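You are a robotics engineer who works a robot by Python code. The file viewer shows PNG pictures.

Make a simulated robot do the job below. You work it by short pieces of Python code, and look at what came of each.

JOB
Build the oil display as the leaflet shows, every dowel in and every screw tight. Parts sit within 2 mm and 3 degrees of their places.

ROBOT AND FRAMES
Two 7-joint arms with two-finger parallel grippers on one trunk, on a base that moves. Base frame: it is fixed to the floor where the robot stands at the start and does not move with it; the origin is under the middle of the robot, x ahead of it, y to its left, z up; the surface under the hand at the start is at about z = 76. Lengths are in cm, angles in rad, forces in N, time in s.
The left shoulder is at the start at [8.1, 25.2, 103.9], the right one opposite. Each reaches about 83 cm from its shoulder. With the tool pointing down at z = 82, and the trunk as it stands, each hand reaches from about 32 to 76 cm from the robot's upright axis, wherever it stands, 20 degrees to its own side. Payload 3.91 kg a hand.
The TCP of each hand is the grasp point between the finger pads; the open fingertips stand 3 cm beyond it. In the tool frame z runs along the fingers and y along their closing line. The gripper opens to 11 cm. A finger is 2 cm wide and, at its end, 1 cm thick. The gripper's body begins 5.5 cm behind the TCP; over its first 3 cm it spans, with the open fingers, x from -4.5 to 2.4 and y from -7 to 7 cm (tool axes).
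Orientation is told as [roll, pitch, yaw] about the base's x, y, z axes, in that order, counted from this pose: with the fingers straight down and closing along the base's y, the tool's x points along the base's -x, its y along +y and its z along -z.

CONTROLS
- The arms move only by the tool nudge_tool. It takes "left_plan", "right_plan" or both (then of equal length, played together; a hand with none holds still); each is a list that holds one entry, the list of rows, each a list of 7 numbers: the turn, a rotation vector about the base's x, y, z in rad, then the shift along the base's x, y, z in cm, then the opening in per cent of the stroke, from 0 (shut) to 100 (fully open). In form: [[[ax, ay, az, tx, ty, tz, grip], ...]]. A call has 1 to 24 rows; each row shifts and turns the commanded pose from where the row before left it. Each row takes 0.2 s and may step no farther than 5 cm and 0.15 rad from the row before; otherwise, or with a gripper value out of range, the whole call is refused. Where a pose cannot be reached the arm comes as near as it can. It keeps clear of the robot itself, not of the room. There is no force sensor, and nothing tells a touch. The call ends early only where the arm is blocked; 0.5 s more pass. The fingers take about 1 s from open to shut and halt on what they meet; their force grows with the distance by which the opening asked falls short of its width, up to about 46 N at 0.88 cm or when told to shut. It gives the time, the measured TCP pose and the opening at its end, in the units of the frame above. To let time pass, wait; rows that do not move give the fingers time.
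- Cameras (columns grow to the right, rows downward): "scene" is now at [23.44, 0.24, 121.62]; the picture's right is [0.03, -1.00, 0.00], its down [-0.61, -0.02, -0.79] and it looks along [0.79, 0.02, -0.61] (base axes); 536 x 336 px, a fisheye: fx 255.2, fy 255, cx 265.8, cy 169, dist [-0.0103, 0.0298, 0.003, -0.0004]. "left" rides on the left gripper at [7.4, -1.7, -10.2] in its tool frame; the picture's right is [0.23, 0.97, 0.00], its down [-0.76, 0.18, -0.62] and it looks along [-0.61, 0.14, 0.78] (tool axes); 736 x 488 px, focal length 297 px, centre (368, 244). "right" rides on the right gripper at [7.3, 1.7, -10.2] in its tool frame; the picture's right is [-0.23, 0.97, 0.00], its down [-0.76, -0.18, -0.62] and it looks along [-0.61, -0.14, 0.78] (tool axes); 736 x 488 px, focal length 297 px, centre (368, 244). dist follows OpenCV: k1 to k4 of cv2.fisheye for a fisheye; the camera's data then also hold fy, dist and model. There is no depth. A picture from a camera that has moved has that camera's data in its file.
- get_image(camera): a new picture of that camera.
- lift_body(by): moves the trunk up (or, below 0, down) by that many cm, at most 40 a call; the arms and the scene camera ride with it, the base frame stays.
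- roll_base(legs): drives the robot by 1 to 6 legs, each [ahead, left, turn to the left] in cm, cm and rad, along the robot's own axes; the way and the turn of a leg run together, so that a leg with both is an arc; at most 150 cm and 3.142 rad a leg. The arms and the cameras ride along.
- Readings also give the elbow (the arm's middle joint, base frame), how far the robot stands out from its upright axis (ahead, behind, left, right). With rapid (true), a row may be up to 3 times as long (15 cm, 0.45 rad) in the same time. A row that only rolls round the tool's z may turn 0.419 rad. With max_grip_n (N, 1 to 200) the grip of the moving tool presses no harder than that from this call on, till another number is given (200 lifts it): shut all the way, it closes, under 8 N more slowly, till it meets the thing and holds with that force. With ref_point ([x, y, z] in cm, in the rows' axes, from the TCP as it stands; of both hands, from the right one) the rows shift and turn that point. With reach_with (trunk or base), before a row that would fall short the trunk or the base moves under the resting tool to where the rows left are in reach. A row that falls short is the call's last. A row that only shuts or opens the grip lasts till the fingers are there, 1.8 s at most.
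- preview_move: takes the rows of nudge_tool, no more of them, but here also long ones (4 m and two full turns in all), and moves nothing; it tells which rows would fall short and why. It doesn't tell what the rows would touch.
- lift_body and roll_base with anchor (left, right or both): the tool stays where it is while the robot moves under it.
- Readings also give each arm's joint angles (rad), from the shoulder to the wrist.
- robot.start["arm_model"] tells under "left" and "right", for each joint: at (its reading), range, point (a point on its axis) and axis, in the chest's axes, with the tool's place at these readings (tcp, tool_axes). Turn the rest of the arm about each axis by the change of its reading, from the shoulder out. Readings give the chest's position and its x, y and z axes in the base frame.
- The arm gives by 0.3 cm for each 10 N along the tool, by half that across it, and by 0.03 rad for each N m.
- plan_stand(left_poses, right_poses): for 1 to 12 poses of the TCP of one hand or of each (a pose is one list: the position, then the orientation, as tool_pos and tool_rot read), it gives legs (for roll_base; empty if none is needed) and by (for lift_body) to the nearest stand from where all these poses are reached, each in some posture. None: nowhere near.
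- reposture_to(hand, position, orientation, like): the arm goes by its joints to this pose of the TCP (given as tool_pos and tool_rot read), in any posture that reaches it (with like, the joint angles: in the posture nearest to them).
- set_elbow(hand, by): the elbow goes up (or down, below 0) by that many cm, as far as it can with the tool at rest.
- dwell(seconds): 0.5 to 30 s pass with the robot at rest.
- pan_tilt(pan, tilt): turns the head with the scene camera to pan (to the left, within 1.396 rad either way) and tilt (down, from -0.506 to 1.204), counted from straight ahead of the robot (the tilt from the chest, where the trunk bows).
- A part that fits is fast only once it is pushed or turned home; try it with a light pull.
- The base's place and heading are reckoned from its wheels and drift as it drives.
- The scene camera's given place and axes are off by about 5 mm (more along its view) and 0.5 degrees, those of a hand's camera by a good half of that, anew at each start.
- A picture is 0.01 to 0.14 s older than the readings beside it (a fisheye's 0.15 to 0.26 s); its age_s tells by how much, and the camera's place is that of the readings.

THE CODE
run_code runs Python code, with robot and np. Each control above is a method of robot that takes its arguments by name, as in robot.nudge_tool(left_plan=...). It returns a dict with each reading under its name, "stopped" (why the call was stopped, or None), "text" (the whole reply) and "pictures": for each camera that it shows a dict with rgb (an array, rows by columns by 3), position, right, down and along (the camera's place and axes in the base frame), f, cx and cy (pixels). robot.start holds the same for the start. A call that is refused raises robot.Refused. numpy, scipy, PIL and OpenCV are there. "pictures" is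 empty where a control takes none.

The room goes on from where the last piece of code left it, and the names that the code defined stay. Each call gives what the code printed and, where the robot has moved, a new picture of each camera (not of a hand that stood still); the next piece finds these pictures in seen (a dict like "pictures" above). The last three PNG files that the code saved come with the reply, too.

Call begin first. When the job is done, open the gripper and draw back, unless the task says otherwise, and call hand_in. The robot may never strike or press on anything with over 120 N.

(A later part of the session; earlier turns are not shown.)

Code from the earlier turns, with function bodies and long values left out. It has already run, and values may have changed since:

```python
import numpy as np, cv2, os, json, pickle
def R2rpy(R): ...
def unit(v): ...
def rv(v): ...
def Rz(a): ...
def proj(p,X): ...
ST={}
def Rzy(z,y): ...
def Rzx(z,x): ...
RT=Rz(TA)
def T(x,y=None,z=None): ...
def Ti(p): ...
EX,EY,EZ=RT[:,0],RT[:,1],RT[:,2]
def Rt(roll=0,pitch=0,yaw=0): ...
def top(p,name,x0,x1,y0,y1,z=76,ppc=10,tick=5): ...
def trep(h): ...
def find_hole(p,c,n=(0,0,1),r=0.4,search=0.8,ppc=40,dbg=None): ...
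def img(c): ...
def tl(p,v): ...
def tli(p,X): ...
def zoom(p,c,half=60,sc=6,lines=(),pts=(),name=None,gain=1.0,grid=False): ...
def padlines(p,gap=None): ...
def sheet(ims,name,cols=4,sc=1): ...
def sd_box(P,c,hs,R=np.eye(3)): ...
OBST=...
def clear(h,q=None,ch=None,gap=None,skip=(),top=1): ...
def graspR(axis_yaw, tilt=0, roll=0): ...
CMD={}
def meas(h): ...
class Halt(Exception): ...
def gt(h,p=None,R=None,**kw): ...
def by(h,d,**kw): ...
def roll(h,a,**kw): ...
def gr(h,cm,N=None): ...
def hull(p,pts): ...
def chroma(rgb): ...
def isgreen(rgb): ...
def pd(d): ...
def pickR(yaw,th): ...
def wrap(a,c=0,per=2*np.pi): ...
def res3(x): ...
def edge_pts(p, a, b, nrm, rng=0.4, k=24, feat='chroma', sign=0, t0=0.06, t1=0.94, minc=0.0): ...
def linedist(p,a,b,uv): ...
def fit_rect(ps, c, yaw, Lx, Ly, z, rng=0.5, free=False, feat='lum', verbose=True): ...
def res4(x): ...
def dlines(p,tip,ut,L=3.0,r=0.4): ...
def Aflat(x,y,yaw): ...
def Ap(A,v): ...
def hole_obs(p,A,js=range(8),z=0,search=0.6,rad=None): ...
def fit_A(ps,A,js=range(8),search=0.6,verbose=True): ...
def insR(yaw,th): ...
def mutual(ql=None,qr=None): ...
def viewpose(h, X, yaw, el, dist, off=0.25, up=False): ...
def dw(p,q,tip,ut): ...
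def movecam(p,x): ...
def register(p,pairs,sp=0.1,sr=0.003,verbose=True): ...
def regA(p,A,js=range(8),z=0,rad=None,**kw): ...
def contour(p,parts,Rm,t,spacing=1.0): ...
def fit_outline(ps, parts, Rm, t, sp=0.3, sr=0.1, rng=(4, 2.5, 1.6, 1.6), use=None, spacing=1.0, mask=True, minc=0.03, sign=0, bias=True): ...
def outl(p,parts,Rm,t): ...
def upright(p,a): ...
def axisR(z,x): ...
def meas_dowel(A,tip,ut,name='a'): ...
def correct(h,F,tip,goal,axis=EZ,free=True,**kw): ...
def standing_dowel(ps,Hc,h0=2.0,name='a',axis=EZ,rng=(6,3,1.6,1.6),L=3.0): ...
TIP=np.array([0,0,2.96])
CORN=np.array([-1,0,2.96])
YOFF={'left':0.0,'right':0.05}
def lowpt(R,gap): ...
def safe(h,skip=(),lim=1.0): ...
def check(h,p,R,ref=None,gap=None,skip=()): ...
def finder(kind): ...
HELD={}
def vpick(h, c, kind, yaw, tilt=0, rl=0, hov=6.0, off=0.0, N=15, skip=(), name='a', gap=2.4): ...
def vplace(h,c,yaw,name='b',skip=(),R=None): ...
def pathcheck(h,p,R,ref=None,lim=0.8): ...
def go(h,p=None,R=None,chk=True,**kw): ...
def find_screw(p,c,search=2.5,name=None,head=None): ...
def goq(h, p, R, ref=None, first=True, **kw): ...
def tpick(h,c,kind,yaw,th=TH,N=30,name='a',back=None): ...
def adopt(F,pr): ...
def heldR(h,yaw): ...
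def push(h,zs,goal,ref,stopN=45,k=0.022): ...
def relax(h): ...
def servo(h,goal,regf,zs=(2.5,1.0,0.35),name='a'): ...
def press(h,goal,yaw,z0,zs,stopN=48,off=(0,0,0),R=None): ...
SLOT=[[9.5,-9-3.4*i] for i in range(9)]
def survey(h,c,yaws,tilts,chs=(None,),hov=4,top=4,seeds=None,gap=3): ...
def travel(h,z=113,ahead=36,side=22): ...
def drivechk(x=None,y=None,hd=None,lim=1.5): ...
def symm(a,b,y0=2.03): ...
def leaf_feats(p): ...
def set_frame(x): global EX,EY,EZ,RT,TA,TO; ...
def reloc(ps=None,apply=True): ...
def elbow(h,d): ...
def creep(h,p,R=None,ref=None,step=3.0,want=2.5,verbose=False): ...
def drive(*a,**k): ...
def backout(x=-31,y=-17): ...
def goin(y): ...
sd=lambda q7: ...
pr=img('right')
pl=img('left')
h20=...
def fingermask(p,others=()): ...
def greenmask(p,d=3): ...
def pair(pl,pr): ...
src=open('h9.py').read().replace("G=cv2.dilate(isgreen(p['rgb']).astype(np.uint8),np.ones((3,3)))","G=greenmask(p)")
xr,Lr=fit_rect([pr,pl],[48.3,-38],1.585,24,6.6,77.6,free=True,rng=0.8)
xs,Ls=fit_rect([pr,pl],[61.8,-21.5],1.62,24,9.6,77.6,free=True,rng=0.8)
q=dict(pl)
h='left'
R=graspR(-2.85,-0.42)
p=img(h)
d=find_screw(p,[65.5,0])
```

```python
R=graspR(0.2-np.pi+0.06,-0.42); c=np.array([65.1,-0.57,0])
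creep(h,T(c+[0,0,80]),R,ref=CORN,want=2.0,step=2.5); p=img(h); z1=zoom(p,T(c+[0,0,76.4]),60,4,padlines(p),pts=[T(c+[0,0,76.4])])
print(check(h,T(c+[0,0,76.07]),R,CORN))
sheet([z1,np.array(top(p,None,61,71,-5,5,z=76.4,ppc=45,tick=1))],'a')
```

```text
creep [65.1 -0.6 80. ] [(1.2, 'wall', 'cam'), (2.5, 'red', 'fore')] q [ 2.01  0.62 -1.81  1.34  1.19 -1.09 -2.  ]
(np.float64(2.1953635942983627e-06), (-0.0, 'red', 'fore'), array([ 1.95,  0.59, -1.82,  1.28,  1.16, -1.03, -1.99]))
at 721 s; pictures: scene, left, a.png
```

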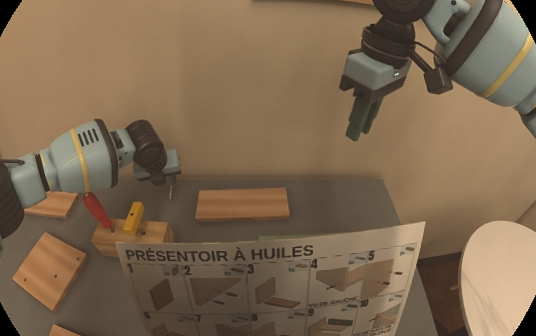

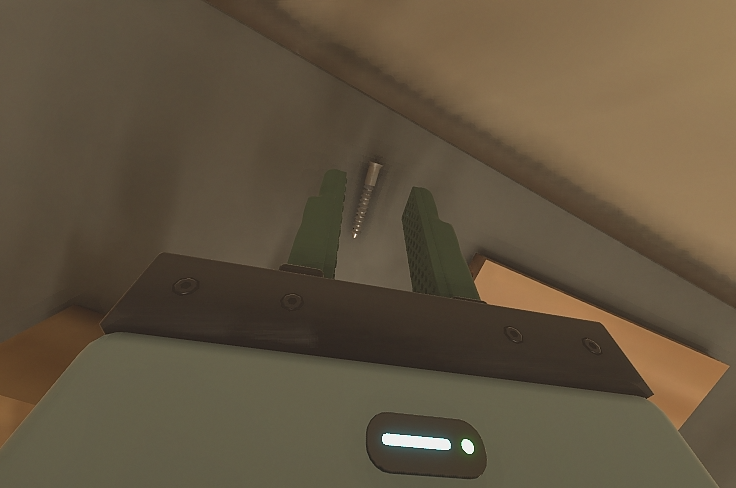

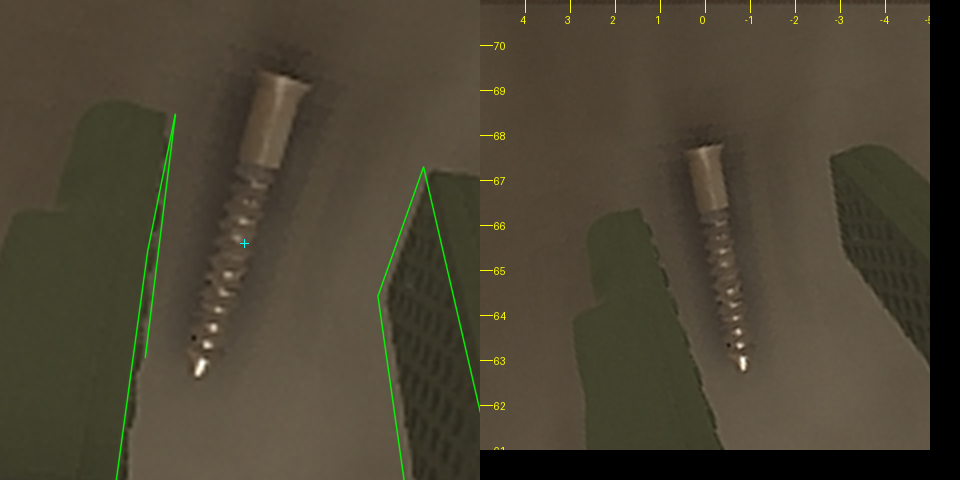

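```python
c=np.array([65.2,-0.45,0]); elbow(h,7); print(clear(h,top=3),ST['left_elbow'][2]); print(check(h,T(c+[0,0,76.07]),R,CORN))
gr(h,2.4)
for z in (78.5,77.2):
    gt(h,c+[0,0,z],R,ref=CORN); print(clear(h,top=3),ST['left_elbow'][2])
gt(h,c+[0,0,76.05],R,ref=CORN,free=False); print(clear(h,top=3))
w=gr(h,0,N=15); m=meas(h); HELD[h]=dict(loc=m[1].T@(T(65.3,-0.43,76.4)-m[0])*[1,0,1],R=R,yaw=0.2-np.pi+0.06)
by(h,[-0.3,0,3],step=1.5); print(w,ST['left_finger_gap'])
creep(h,T(61,-4,106),ref=TIP); gt(h,[45,-2,113]); p=img(h); zoom(p,tl(p,TIP),50,4,name='a')
```

```text
[(1.3, 'wall', 'cam'), (3.4, 'key', 'body'), (5.5, 'red', 'fore')] 116.04
(np.float64(2.4174173115594248e-06), (1.1, 'wall', 'cam'), array([ 2.23,  0.46, -2.35,  1.28,  1.47, -0.75, -1.9 ]))
[(1.1, 'wall', 'cam'), (3.5, 'key', 'body'), (4.1, 'red', 'fore')] 114.51
[(1.1, 'wall', 'cam'), (2.9, 'red', 'fore'), (3.5, 'key', 'body')] 112.92
[(1.3, 'wall', 'cam'), (2.2, 'red', 'fore'), (3.3, 'key', 'body')]
0.54 0.6
creep [ 61.  -4. 106.] [(6.1, 'wall', 'cam'), (18.3, 'key', 'finger')] q [ 2.63  0.61 -1.98  1.52  1.65 -1.35 -2.  ]
at 737 s; pictures: scene, left, a.png
```

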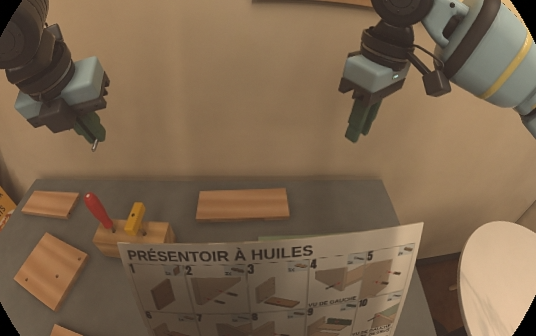

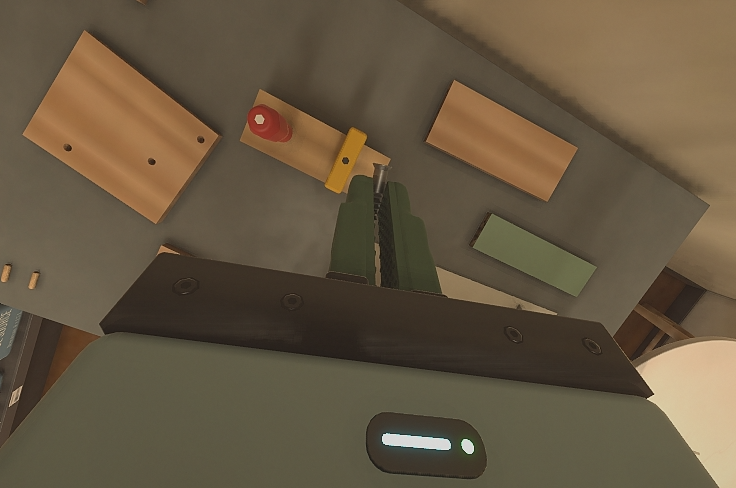

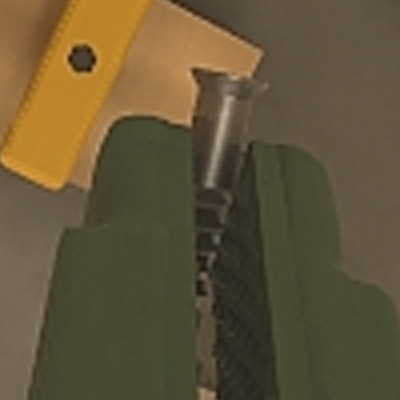

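```python
h21=r'''
def bpick(h,c,yaw,W,tilt=0,off=0,N=200,name='a',extra=2.0,L=23.8):
    R=graspR(yaw,tilt); sg=np.sign(tilt); ref=TIP+[sg,YOFF[h],0]; u=np.array([np.cos(yaw),np.sin(yaw),0]); gr(h,min(11,W+extra))
    g=np.array([c[0],c[1],0])+u*(off-0.5*sg)
    creep(h,T(g+[0,0,80]),R,ref=ref); p=img(h)
    x,Ln=fit_rect([p],c,yaw,L,W,77.6,rng=0.7)
    if name: zoom(p,[368,160],(260,160),1.6,Ln+padlines(p),name=name,gain=1.3)
    if np.linalg.norm(x[:2]-c[:2])>1.2 or abs(x[2]-yaw)>0.1: raise Halt()
    yaw=x[2]; R=graspR(yaw,tilt); u=np.array([np.cos(yaw),np.sin(yaw),0]); g=np.array([x[0],x[1],0])+u*(off-0.5*sg)
    gt(h,g+[0,0,78.3],R,ref=ref); gt(h,g+[0,0,76.12],R,ref=ref,step=1.0); safe(h)
    gr(h,W+0.3,N=N); w=gr(h,0,N=N); m=meas(h)
    HELD[h]=dict(loc=m[1].T@(T(x[0],x[1],76.8)-m[0])*[1,0,1]+[0,YOFF[h],0],R=R,yaw=yaw,Rb=m[1].T@RT@Rz(yaw),W=W,kind='b')
    by(h,[0,0,3],step=1.0); print('gap',w,ST[h+'_finger_gap'])
    if ST[h+'_finger_gap']<W-0.6: raise Halt()
def bplace(h,c,yaw):
    H=HELD[h]; R=Rz(yaw-H['yaw'])@H['R']
    gt(h,[c[0],c[1],81],R,ref=H['loc']); gt(h,[c[0],c[1],77.3],R,ref=H['loc'],step=2); gt(h,[c[0],c[1],76.78],R,ref=H['loc'],step=0.5,free=False)
    gr(h,min(11,H['W']+1.6)); by(h,[0,0,5],step=2)
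def boxpts(a,b,c): return np.array([[x,y,z] for x in a for y in b for z in c],float)
'''
open('h21.py','w').write(h21); exec(h21)
h='right'; gr(h,8.6); gt(h,[48,-41,106],graspR(1.589,0.5),ref=TIP); trep(h)
bpick(h,xr[:2],1.589,6.6,tilt=0.5)
creep(h,T(48,-40,108),ref=HELD[h]['loc']); p=img(h)
```

```text
right T [ 48.141 -42.457 108.64 ] [-0.004 -0.501  1.593] gap 8.64 q [2.063, 0.74, -1.166, 1.702, 1.913, -1.555, -0.579] elb [ 29.692 -72.716 113.14 ] t 740.3
creep [ 47.9 -38.2  80. ] [(2.4, 'leaflet', 'fore'), (5.1, 'gusset', 'body')] q [ 1.68  0.7  -1.39  1.72  1.57 -1.14 -0.68]
rect [ 47.846 -37.73    1.587  23.8     6.6  ] edges [(0, 18), (2, 20), (3, 24)] med 0.17
gap 6.57 6.57
creep [ 48. -40. 108.] [(9.5, 'leaflet', 'finger'), (15.3, 'wall', 'body')] q [ 2.25  0.73 -1.35  1.67  2.03 -1.48 -0.59]
at 758 s; pictures: scene, right, a.png
```

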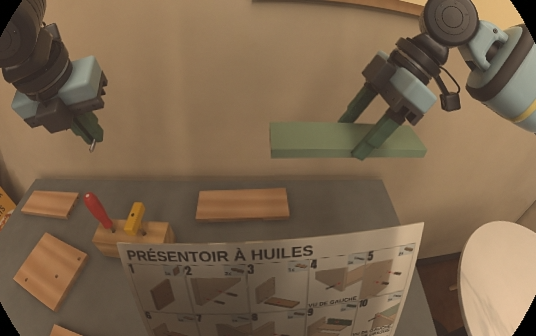

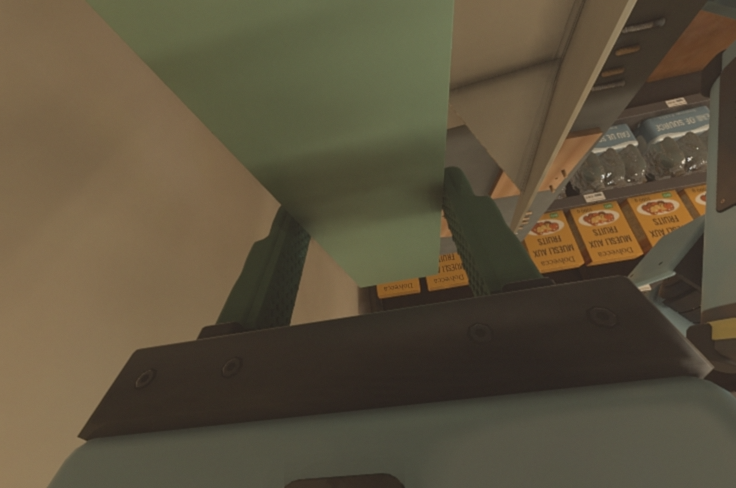

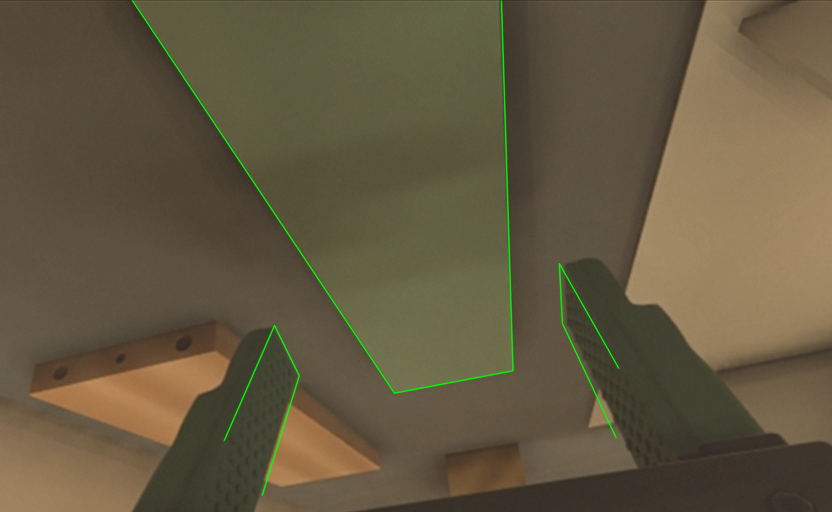

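```python
gt('right',[42,-46,110],ref=HELD['right']['loc'])
backout(-31,-19); reloc([img('left')])
gt('right',[10.5,-50,104],ref=HELD['right']['loc']); bplace('right',[10.5,-50.5],1.57); gt('right',[8,-48,100],graspR(0.6,0.2))
gt('left',[10,-8,108]); goq('left',T(8,-14,100),graspR(0,-0.3))
p=vplace('left',SLOT[4],0,name=None); gt('left',[8,-16,96],graspR(0)); p=img('left'); top(p,'a',0,22,-45,-3,ppc=25,z=76.4)
```

```text
base (array([ -6.887, -18.934]), np.float64(-0.015715929135181217)) took 1.7
base (array([-31.317, -18.633]), np.float64(-0.012715929135181214)) took 2.2
reloc [-0.059  0.029  0.007] 370 med 0.38
at 785 s; pictures: scene, right, left, a.png
```

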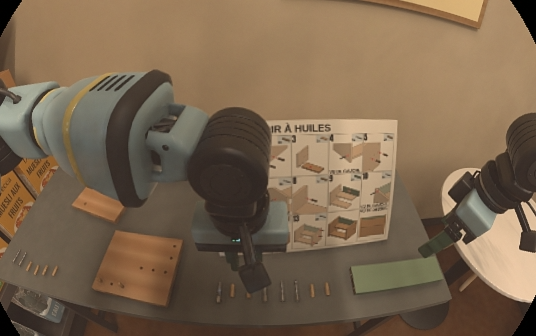

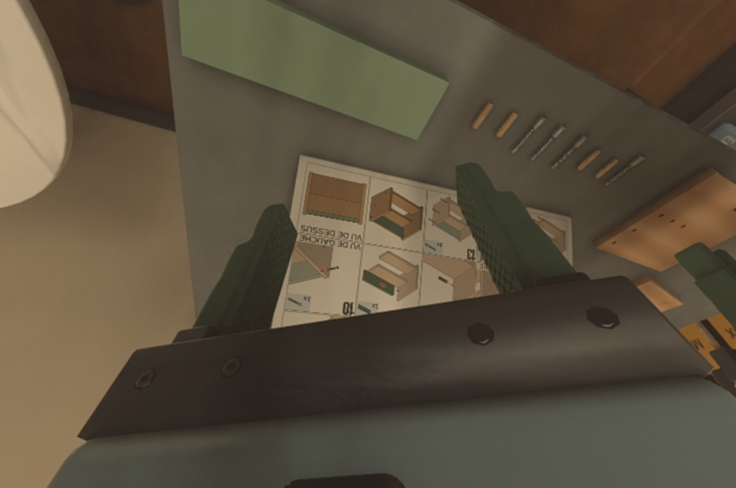

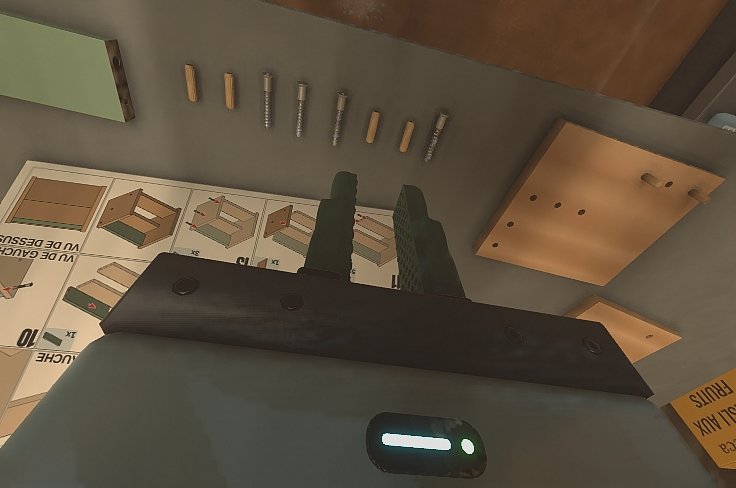

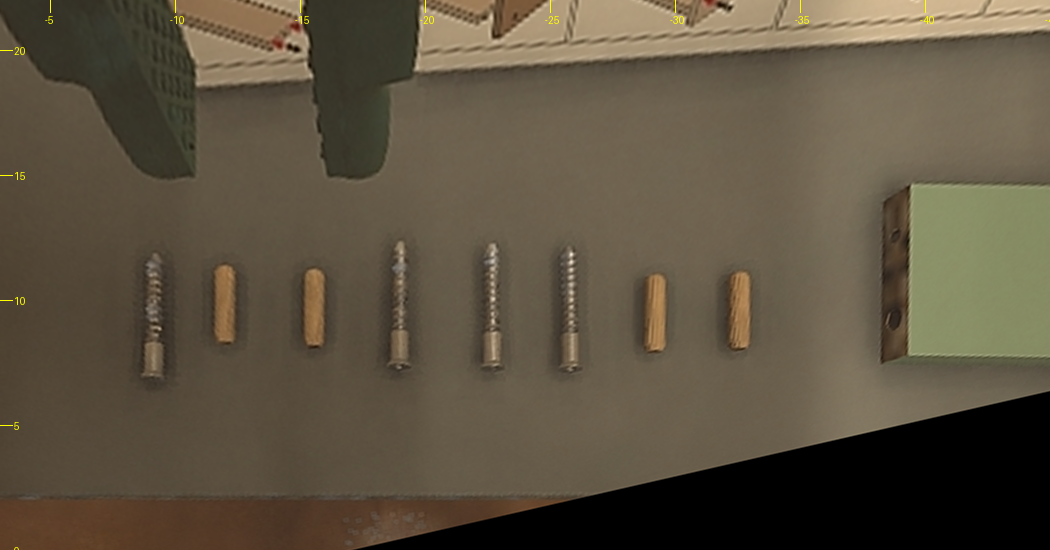

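```python
RROW={'s':[[9.4,-9.1],[9.8,-19],[9.7,-22.7],[9.6,-25.8]],'d':[[9.8,-12],[9.7,-15.6],[9.5,-29.2],[9.6,-32.6]]}
gt('left',[8,-2,104]); goin(-27)
h='left'; gr(h,11); gt(h,[52,-10,110],graspR(-0.8,0.2)); gt(h,[60,-20,104],graspR(-1.52,0.35),ref=TIP); trep(h)
bpick(h,xs[:2],xs[2]-np.pi,9.6,tilt=0.35)
creep(h,T(59,-20,108),ref=HELD[h]['loc'])
```

```text
base (array([-15.842, -19.05 ]), np.float64(-0.01958219724764132)) took 1.9
reloc [0.049 0.247 0.001] 381 med 0.37
base (array([ -3.089, -27.014]), np.float64(-0.020838058464431986)) took 2.0
left T [ 59.782 -19.081 106.84 ] [-0.003 -0.351 -1.516] gap 10.95 q [2.217, 0.36, -1.4, 1.105, 1.831, -1.567, -0.707] elb [ 36.429   6.131 116.56 ] t 800.5
creep [ 61.2 -20.9  80. ] [(2.4, 'wall', 'body'), (5.1, 'red', 'elbow')] q [ 1.86  0.31 -1.51  1.04  1.65 -1.21 -0.82]
rect [ 61.205 -21.412  -1.522  23.8     9.6  ] edges [(0, 21), (2, 18), (3, 24)] med 0.05
gap 9.58 9.58
creep [ 59. -20. 108.] [(4.5, 'wall', 'body'), (12.2, 'leaflet', 'upper')] q [ 2.28  0.34 -1.36  1.09  1.84 -1.63 -0.67]
at 817 s; pictures: scene, right, left, a.png
```

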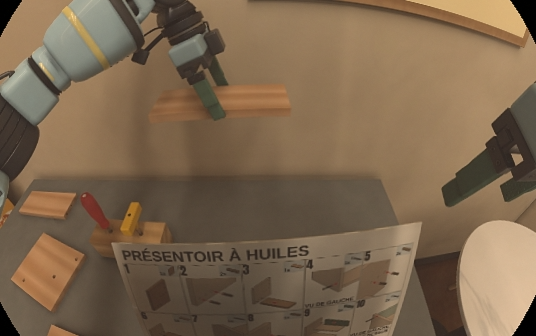

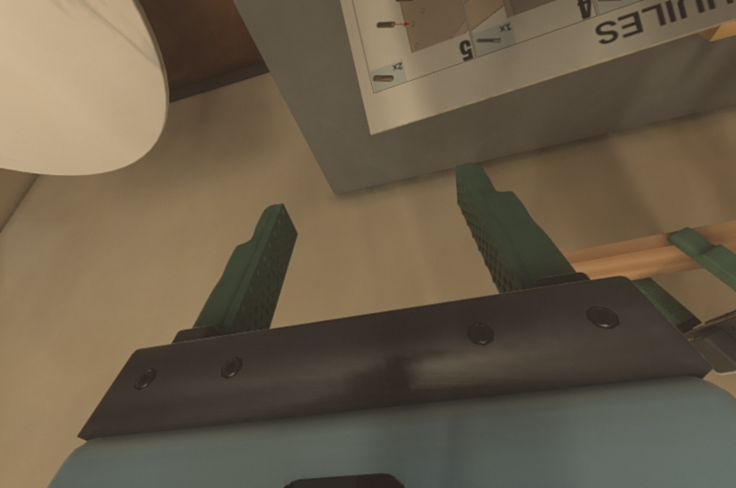

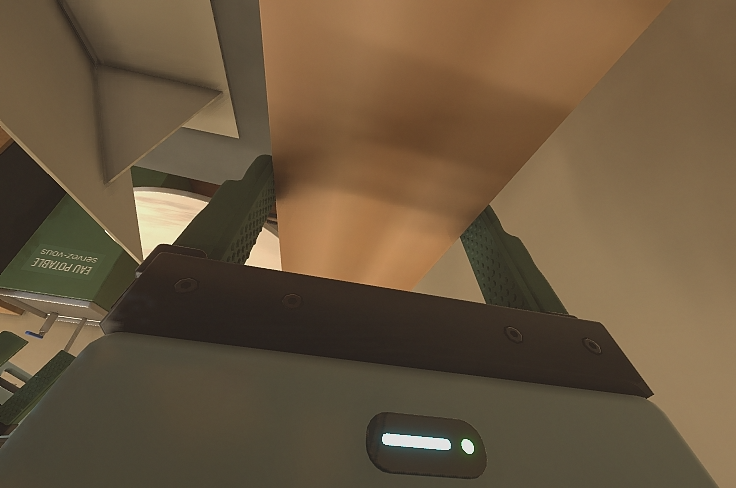

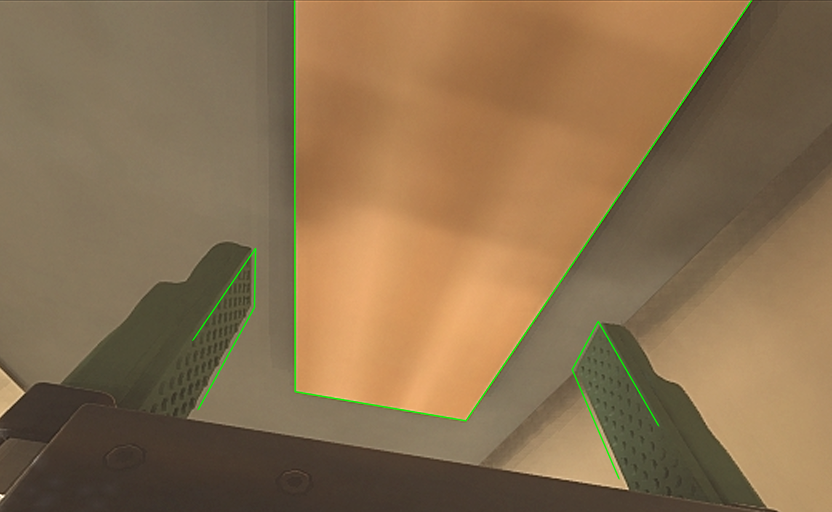

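```python
loc=HELD[h]['loc']; gt(h,[46,-4,110],ref=loc); drivechk(-7,-19); drivechk(-22,6); reloc()
gt(h,[32,40,100],graspR(-0.6,0.35),ref=loc); gt(h,[34,54,90],graspR(0,0.35),ref=loc); bplace(h,[34,55],0); trep(h); print(clear(h))
gt(h,[36,42,100],graspR(-0.8,0.2)); drivechk(-7,14); 
gt(h,[52,44,100],graspR(-1.2,0.2)); p=img(h); x1,L1=fit_rect([p],[58.7,45.4],-1.57,23.8,9.6,77.6,rng=1.0); zoom(p,[368,160],(368,160),1.5,L1,name='a')
```

```text
base (array([ -6.795, -19.052]), np.float64(-0.021838058464431986)) took 1.5
base (array([-21.798,   6.333]), np.float64(-0.018838058464431984)) took 2.9
reloc [0.095 0.005 0.003] 1037 med 0.2
left T [33.475 55.04  84.45 ] [-0.005 -0.349  0.   ] gap 10.97 q [1.84, 1.302, -1.56, 1.614, 1.372, -1.031, 0.387] elb [ -2.344  62.39  109.03 ] t 831.0
(6.7, 'store', 'upper')
base (array([-6.451, 13.297]), np.float64(-0.023597080075447974)) took 1.8
rect [58.497 44.962 -1.569 23.8    9.6  ] edges [(0, 24), (2, 17), (3, 24)] med 0.06
at 836 s; pictures: scene, right, left, a.png
```

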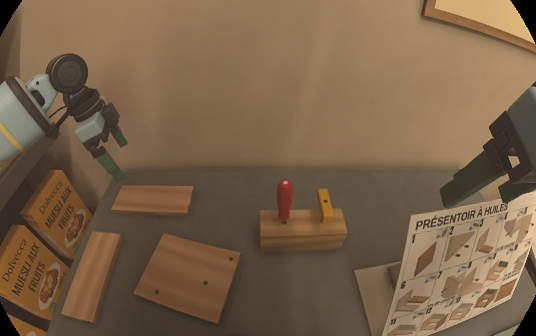

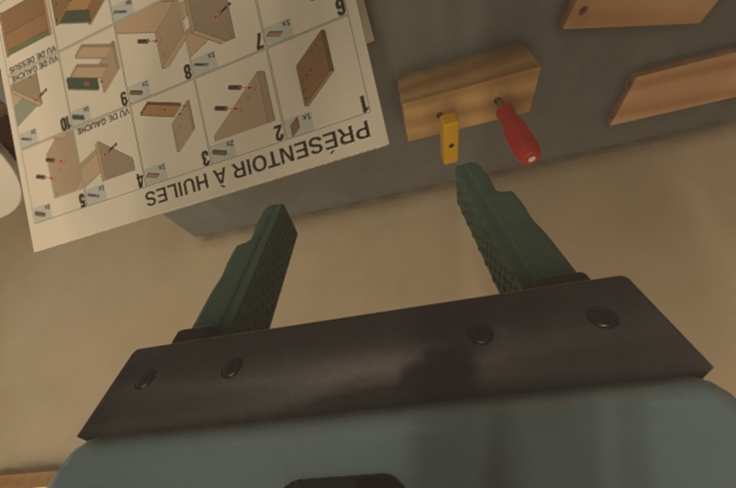

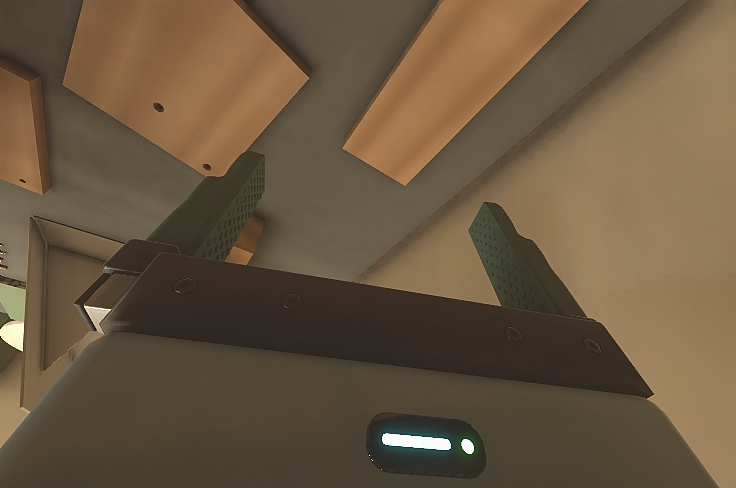

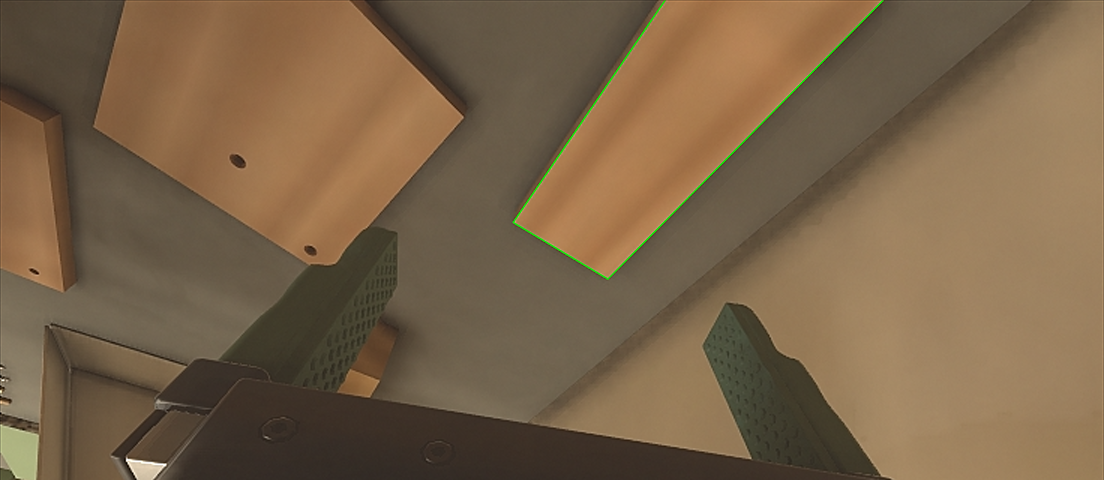

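```python
gt(h,[58,46,92],graspR(-1.57,0.5),ref=TIP); bpick(h,x1[:2],x1[2],9.6,tilt=0.5,name=None); loc=HELD[h]['loc']
gt(h,[54,42,96],ref=loc); gt(h,[42,38,100],graspR(-0.6,0.5),ref=loc); drivechk(-34,8); reloc()
def standR(h,yaw):
    # tool pose with the held board upright (its far end down), fingers pointing along yaw
    f=RT@np.array([np.cos(yaw),np.sin(yaw),0]); Rb=HELD[h]['Rb']   # board axes (length, width, normal) in the tool
    W=np.stack([-EZ,np.cross(-f,-EZ),-f],1); return W@Rb.T
Rs=standR(h,-0.5); print(R2rpy(RT.T@Rs),Rs[:,2]@RT,Rs[:,0]@RT); print(check(h,T(18,33,88),Rs,loc)); trep(h)
```

```text
creep [58.5 45.5 80. ] [(4.9, 'wall', 'body'), (10.3, 'table', 'cam')] q [ 1.78  0.66 -1.32  0.78  1.86 -1.41 -1.51]
rect [58.568 44.954 -1.574 23.8    9.6  ] edges [(0, 21), (2, 18), (3, 24)] med 0.14
gap 9.57 9.57
PATH left (0.7, 'store', 'upper', 5, 5) to [ 42.  38. 100.]
Traceback (most recent call last):
  File "code89", line 3, in <module>
    gt(h,[54,42,96],ref=loc); gt(h,[42,38,100],graspR(-0.6,0.5),ref=loc); drivechk(-34,8); reloc()
                              ~~^^^^^^^^^^^^^^^^^^^^^^^^^^^^^^^^^^^^^^^^
Halt
at 847 s; pictures: scene, left
```

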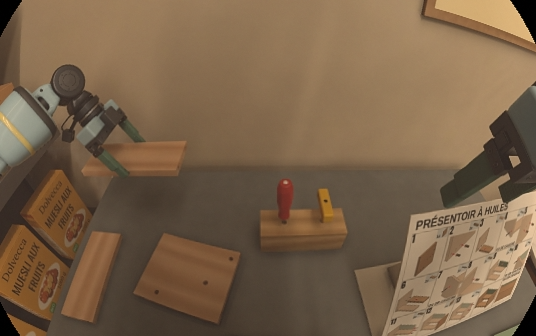

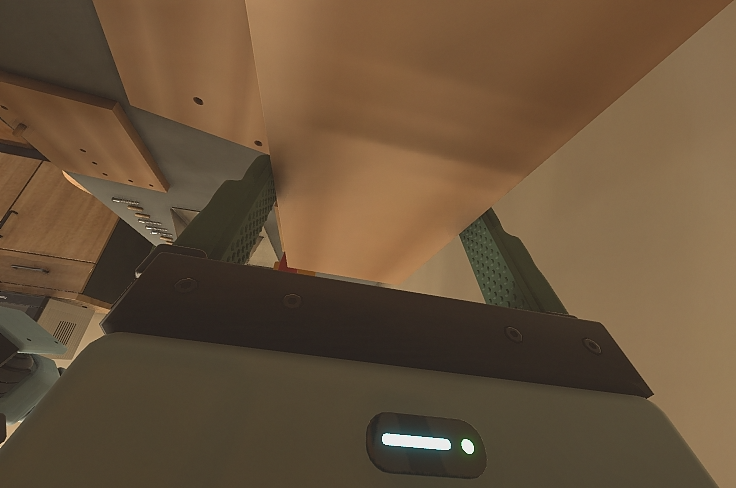

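```python
drivechk(-34,6); reloc()
def standR(h,yaw):
    f=RT@np.array([np.cos(yaw),np.sin(yaw),0]); Rb=HELD[h]['Rb']
    W=np.stack([-EZ,np.cross(-f,-EZ),-f],1); return W@Rb.T
Rs=standR(h,-0.3); print(Rs[:,2]@RT,Rs[:,0]@RT); print(check(h,T(18,33,88),Rs,loc)); trep(h)
gt(h,[20,32,100],graspR(-0.3,0.5),ref=loc); trep(h)
roll(h,np.pi*0.999); trep(h)
gt(h,[18,33,96],Rs,ref=loc); trep(h)
```

```text
base (array([-34.779,   6.667]), np.float64(-0.013597080075447965)) took 2.5
reloc [0.134 0.404 0.004] 682 med 0.21
[ 0.84  -0.262 -0.475] [ 0.454 -0.137  0.88 ]
(np.float64(8.785909589205767e-05), (6.0, 'store', 'upper'), array([ 1.59,  1.34, -1.55,  2.32,  0.07, -0.74, -1.75]))
left T [26.45  35.621 98.38 ] [-0.001 -0.493 -1.57 ] gap 9.57 q [1.99, 0.846, -1.307, 1.253, 1.904, -1.534, -1.126] elb [ -2.604  53.914 110.14 ] t 849.2
left T [ 19.052  32.172 102.52 ] [-0.    -0.502 -0.298] gap 9.57 q [2.079, 1.066, -1.344, 2.042, 1.358, -1.393, 0.707] elb [ -8.017  58.448 112.51 ] t 851.7
left T [ 18.999  32.193 102.51 ] [0.011 0.498 2.855] gap 9.57 q [2.231, 1.079, -1.513, 2.04, 1.407, -1.326, -2.416] elb [ -8.392  58.962 114.44 ] t 853.8
left T [15.635 33.724 96.94 ] [0.009 1.073 2.846] gap 9.57 q [1.883, 1.401, -1.569, 2.41, 0.447, -0.801, -1.944] elb [-18.158  63.586 109.74 ] t 855.6
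at 856 s; pictures: scene, right, left
```

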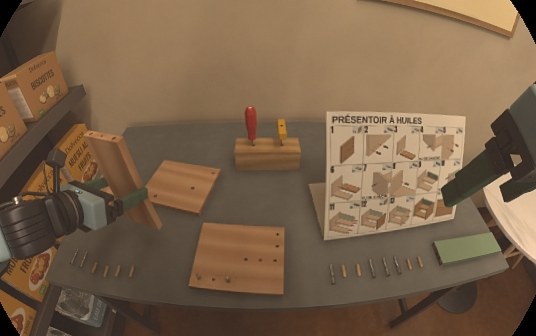

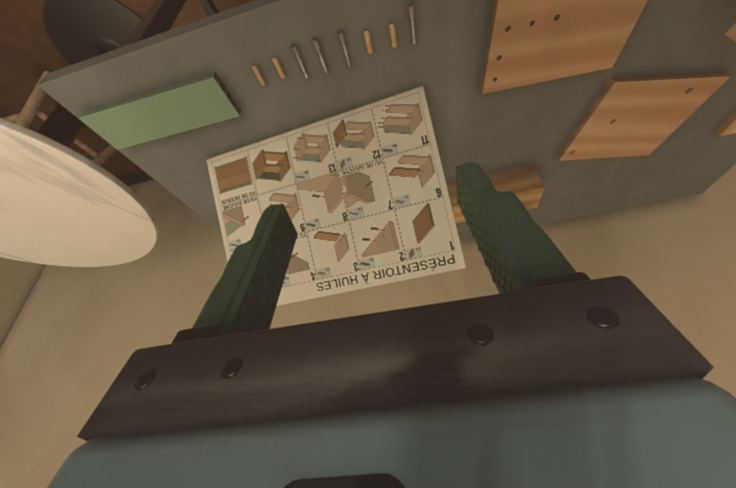

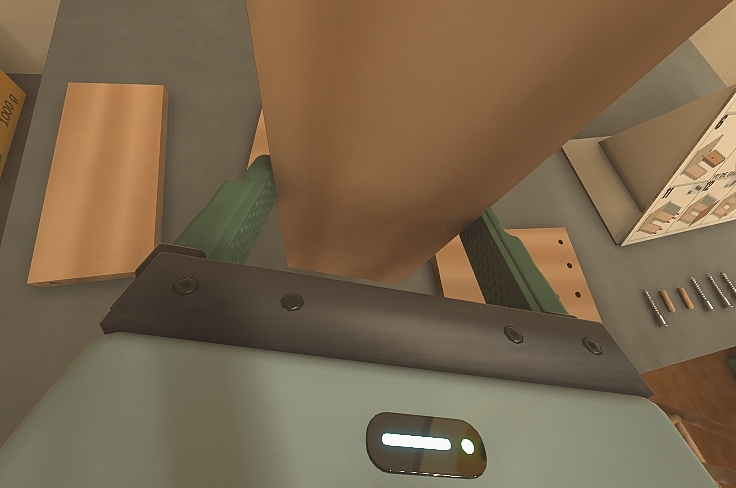

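```python
def BOX(W,L=23.8): return [boxpts([-W/2,W/2],[-.8,.8],[0,L])]
def board_in_world(h,p):
    H=HELD[h]; Rb=p['tR']@H['Rb']; Rm=np.stack([Rb[:,1],np.cross(-Rb[:,0],Rb[:,1]),-Rb[:,0]],1); return Rm,tl(p,H['loc'])-Rm[:,2]*11.9
gr('right',4)
pv_,Rv_=viewpose('right',T(18,33,92),1.27,0.3,38,off=0.35); print(Ti(pv_),check('right',pv_,Rv_))
gt('right',[8,-8,106],Rt(0,-0.5,0.8)); go('right',pv_,Rv_); trep('right')
pl,pr=pair(img('left'),img('right')); Rm,t=board_in_world('left',pl)
F=fit_outline([pl,pr],BOX(9.6),Rm,t,sp=0.3,sr=0.04,spacing=4,rng=(6,4,2,2)); print(F['x'].round(3),F['n'],F['med'],'axis',F['R'][:,2]@RT,Ti(F['t']))
sheet([upright(p,zoom(p,[368,150],(300,150),1.3,outl(p,BOX(9.6),F['R'],F['t']),gain=1.3)) for p in (pl,pr)],'a')
```

```text
[ 12.421   9.487 103.292] (np.float64(0.00017657034174335518), (17.3, 'leaflet', 'body'), array([ 1.86,  0.52, -1.22,  2.02,  1.35, -0.96,  0.19]))
right T [ 12.332   9.461 103.39 ] [ 0.003 -0.915  1.267] gap 4.01 q [1.916, 0.534, -1.286, 2.019, 1.368, -0.909, 0.211] elb [  1.26  -34.055 107.95 ] t 860.4
[-0.043  0.052  0.007 -0.002 -0.001 -0.025 -0.125  0.201] [200, 79] 0.12536667393848483 axis [ 0.006 -0.001  1.   ] [18.123 33.176 84.015]
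at 860 s; pictures: scene, right, a.png
```

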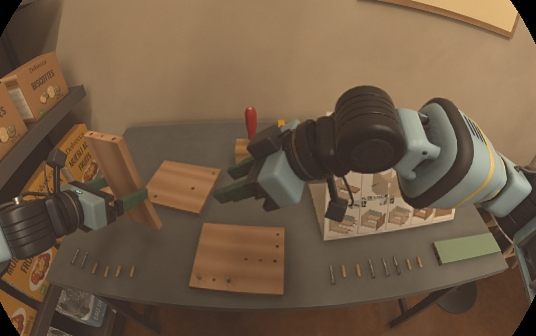

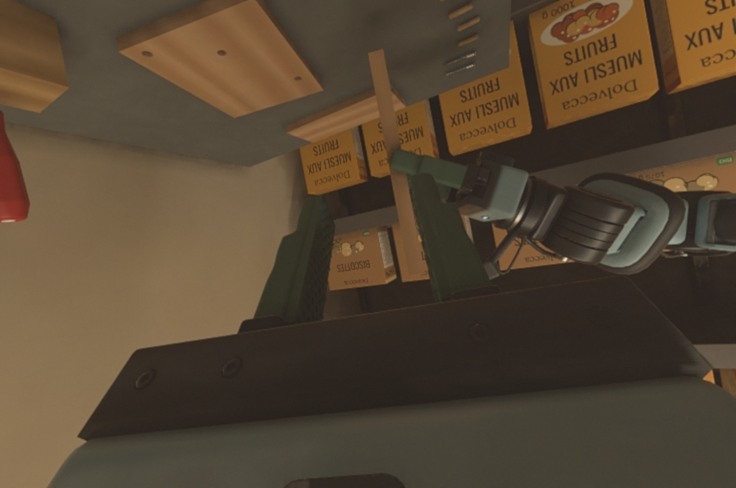

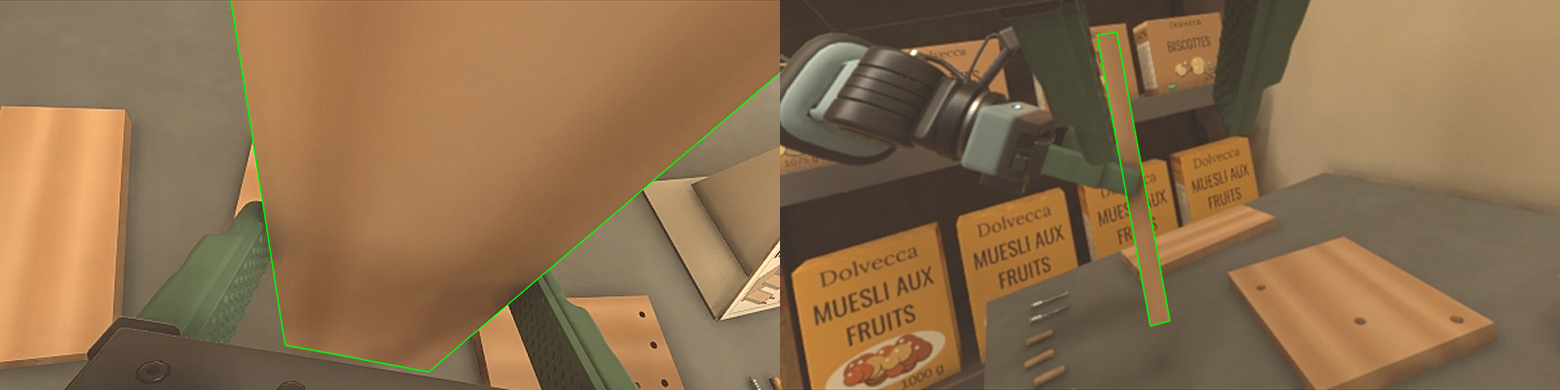

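```python
h='left'; bot=tli(pl,F['t']); w=np.cross(F['R'][:,2],EZ)
go(h,T(18,33,76.5),rv(w)@CMD[h][1],ref=bot,step=2)
o=push(h,[0.1,-0.1,-0.25],T(18,33,76),bot,10,k=0.018); relax(h)
gr(h,9.8); gr(h,11); f_=unit(CMD[h][1][:,2]*[1,1,0]); go(h,CMD[h][0]-f_*3+[0,0,1],step=1.5); trep(h)
pl,pr=pair(img('left'),img('right'))
F=fit_outline([pl,pr],BOX(9.6),Rzx(EZ,F['R'][:,0]),T(18,33,76),sp=[.3,.3,.03],sr=[.003,.003,.04],spacing=4,rng=(6,4,2,2)); print(F['x'].round(3),F['n'],F['med'],F['R'][:,0]@RT,Ti(F['t']))
```

```text
cmd 0.10 at 0.09  0 N [0.04 0.11];  cmd -0.10 at -0.08  1 N [0.   0.15];  cmd -0.25 at -0.08  9 N [0.01 0.15];
left T [12.856 34.559 89.82 ] [0.002 1.082 2.842] gap 10.95 q [1.625, 1.435, -1.618, 2.416, 0.016, -0.733, -1.707] elb [-20.119  63.762 108.11 ] t 865.7
[-0.106 -0.13   0.351 -0.008  0.002  0.017 -1.293  0.915] [242, 80] 0.14473563121535626 [-0.304 -0.953 -0.002] [17.911 33.142 76.351]
at 866 s; pictures: scene, left
```

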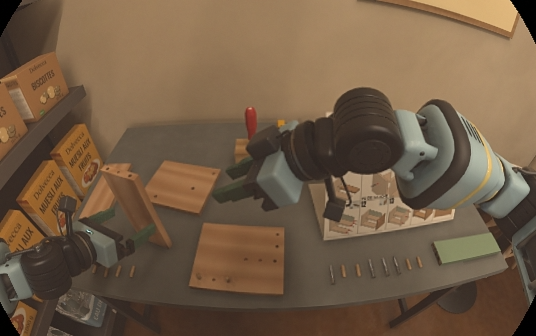

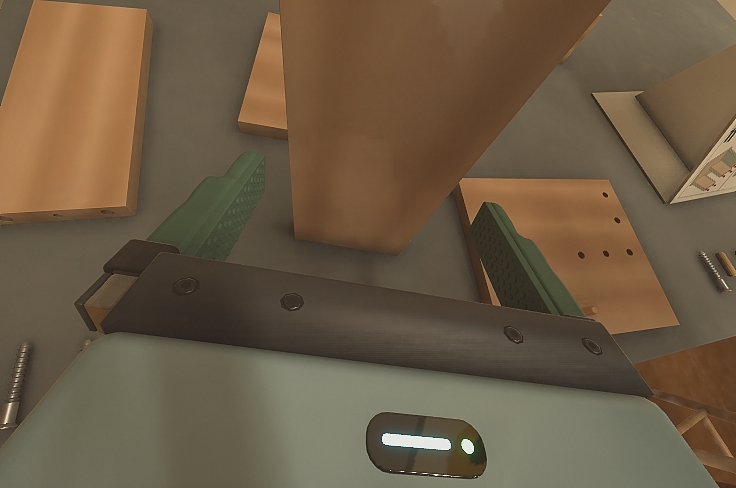

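```python
def addbox(name,c,hs,R=np.eye(3)):
    c=np.array(c,float);hs=np.array(hs,float); OBST[name]=lambda P,c=c,hs=hs,R=R:sd_box(P,c,hs,R)
addbox('stand',[18,33.1,87.9],[4.8,0.8,11.9],Rz(-1.88))
gt('right',[8,-5,104],Rt(0,-0.5,0.6))
by(h,[0.5,0,8]); print(clear(h,top=2)); gt(h,[14,34,108],rv(CMD[h][1][:,1]*0.0)@pickR(-0.3,0.6)); trep(h)
gt(h,[18,33,110],graspR(-0.3-np.pi)); goq(h,T(18,33,108),graspR(-1.88)); gr(h,5); trep(h)
p=img(h)
def end_holes(p,c,yaw,z,offs=(-3.2,0,3.2),rads=(0.385,0.25,0.385),search=0.7,dbg=None):
    u=np.array([np.cos(yaw),np.sin(yaw),0]); out=[]
    for o,r in zip(offs,rads):
        X=T(np.array([c[0],c[1],z])+u*o); uv=proj(p,X)
        if not(5<uv[0]<730 and 5<uv[1]<480) or greenmask(p)[int(uv[1]),int(uv[0])]: continue
        d=find_hole(p,X,r=r,search=search,dbg=dbg)
        if d and d['score']>0.15 and d['rms']<0.035: out.append((o,Ti(d['X']).round(3),round(d['r'],3)))
    return out
print(end_holes(p,[18,33.1],-1.88,99.8)); x,Ln=fit_rect([p],[18,33.1],-1.88,9.6,1.6,99.8,rng=0.5,free=True); zoom(p,T(18,33,99.8),(80,110),4,Ln,name='a')
```

```text
[(1.8, 'stand', 'finger'), (4.8, 'store', 'upper')]
left T [ 13.996  33.963 107.89 ] [0.    0.597 2.842] gap 10.95 q [2.204, 1.223, -1.316, 2.222, 1.445, -1.401, -2.4] elb [-12.769  61.427 114.67 ] t 870.6
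left T [ 17.954  32.896 107.95 ] [-0.001 -0.001 -1.874] gap 5.0 q [2.414, 0.838, -1.62, 1.649, 1.824, -1.761, -1.025] elb [ -4.057  53.874 120.4  ] t 875.1
[(-3.2, array([18.793, 36.13 , 99.8  ]), np.float64(0.4)), (0, array([17.845, 33.078, 99.8  ]), np.float64(0.252)), (3.2, array([16.894, 30.015, 99.8  ]), np.float64(0.401))]
rect [17.841 33.073 -1.872  9.579  1.581] edges [(0, 21), (1, 24), (2, 24), (3, 23)] med 0.05
at 875 s; pictures: scene, right, left, a.png
```

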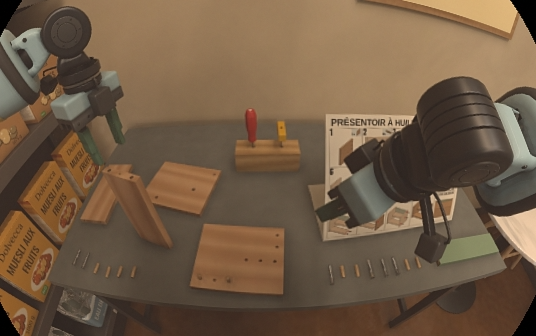

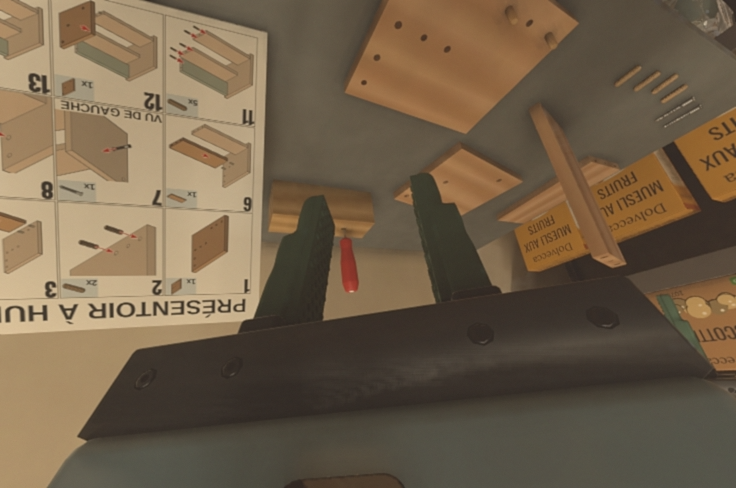

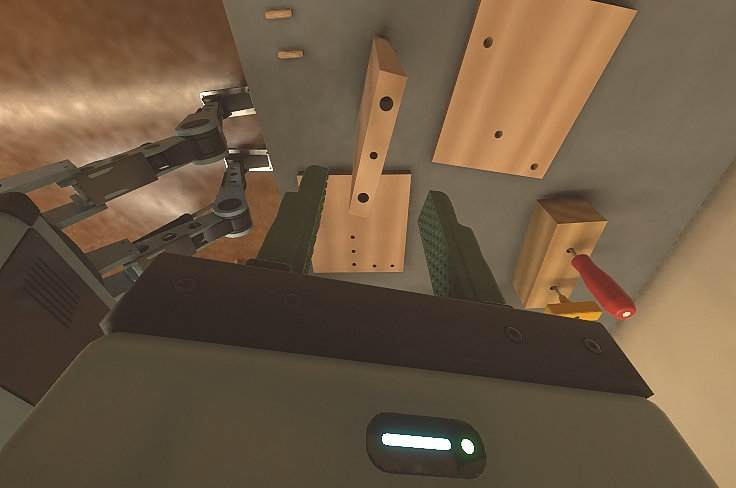

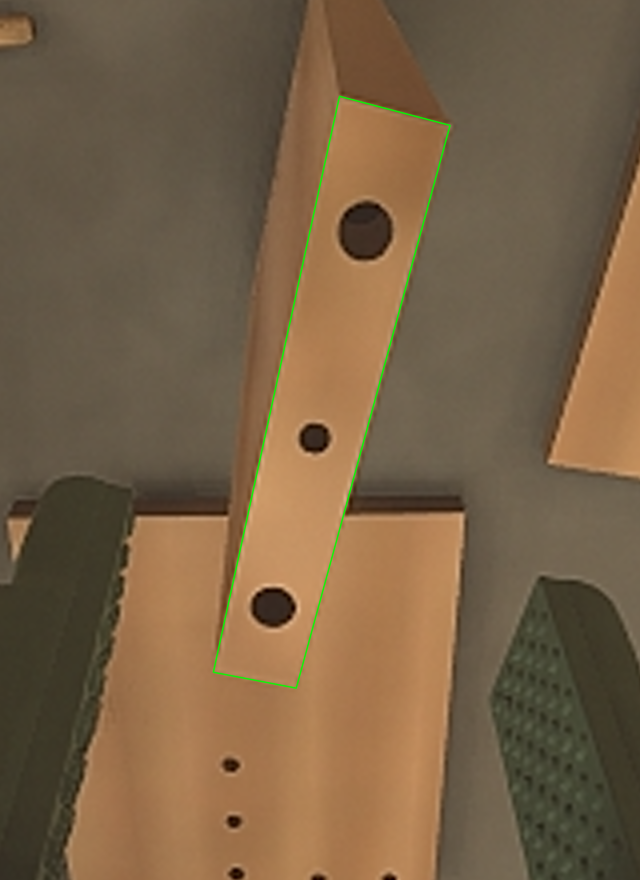

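```python
h22=r'''
def addbox(name,c,hs,R=np.eye(3)):
    c=np.array(c,float);hs=np.array(hs,float); OBST[name]=lambda P,c=c,hs=hs,R=R:sd_box(P,c,hs,R)
def BOX(W,L=23.8): return [boxpts([-W/2,W/2],[-.8,.8],[0,L])]
def end_holes(p,c,yaw,z,offs=(-3.2,0,3.2),rads=(0.4,0.25,0.4),search=0.7,dbg=None):
    u=np.array([np.cos(yaw),np.sin(yaw),0]); out=[]
    for o,r in zip(offs,rads):
        X=T(np.array([c[0],c[1],z])+u*o); uv=proj(p,X)
        if not(5<uv[0]<730 and 5<uv[1]<480) or greenmask(p)[int(uv[1]),int(uv[0])]: continue
        d=find_hole(p,X,r=r,search=search,dbg=dbg)
        if d and d['score']>0.15 and d['rms']<0.035: out.append((o,Ti(d['X']).round(3),round(d['r'],3)))
    return out
def topgrasp(h,x,W,depth=3.8):
    # x: centre and yaw of the standing board's top end
    OBST.pop('stand',None); R=graspR(x[2]); ref=np.array([0,YOFF[h],0]); gr(h,3.4)
    gt(h,[x[0],x[1],103.6],R,ref=ref); p=img(h); x2,Ln=fit_rect([p],x[:2],x[2],W,1.6,99.8,rng=0.3)
    if np.linalg.norm(x2[:2]-x[:2])>0.4: raise Halt()
    gt(h,[x2[0],x2[1],99.8-depth],R,ref=ref,step=2); gr(h,2.0,N=200); w=gr(h,0); p=img(h)
    Rm=Rzx(EZ,RT@[np.cos(x2[2]),np.sin(x2[2]),0]); Rl=p['tR'].T@Rm; Rl=Rzy(Rl[:,2]*[1,0,1],[0,np.sign(Rl[1,1]),0]); bot=tli(p,T(x2[0],x2[1],76)); bot[1]=YOFF[h]
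    HELD[h]=dict(kind='top',Rl=Rl,bot=bot,W=W); print('gap',w,'bot',bot); by(h,[0,0,3.5],step=1.5)
'''
open('h22.py','w').write(h22); exec(h22)
topgrasp(h,x,9.6); trep(h)
pv_,Rv_=viewpose('right',T(14,10,77.6),0.9,1.1,28,off=0.3); go('right',pv_,Rv_); pr=img('right')
A=fit_A([pr],Aflat(6.4,21.8,-1.635),[1,3,4,5,6,7],search=1.0); A=fit_A([pr],A,[1,3,4,5,6,7])
```

```text
rect [17.924 33.094 -1.868  9.6    1.6  ] edges [(0, 11), (1, 24), (2, 13), (3, 10)] med 0.06
gap 1.59 bot [-0.02   0.    19.879]
left T [17.812 33.15  99.5  ] [-0.001 -0.001 -1.867] gap 1.59 q [2.285, 0.885, -1.686, 1.744, 1.721, -1.604, -0.991] elb [ -4.046  55.034 116.94 ] t 880.2
A [ 5.929 21.909 77.6  ] yaw -1.638 shift [-0.471  0.109 -0.003] n [1, 3, 4, 5, 6, 7] rms 0.05
A [ 5.929 21.909 77.6  ] yaw -1.638 shift [-0. -0.  0.] n [1, 3, 4, 5, 6, 7] rms 0.05
at 881 s; pictures: scene, right, left
```

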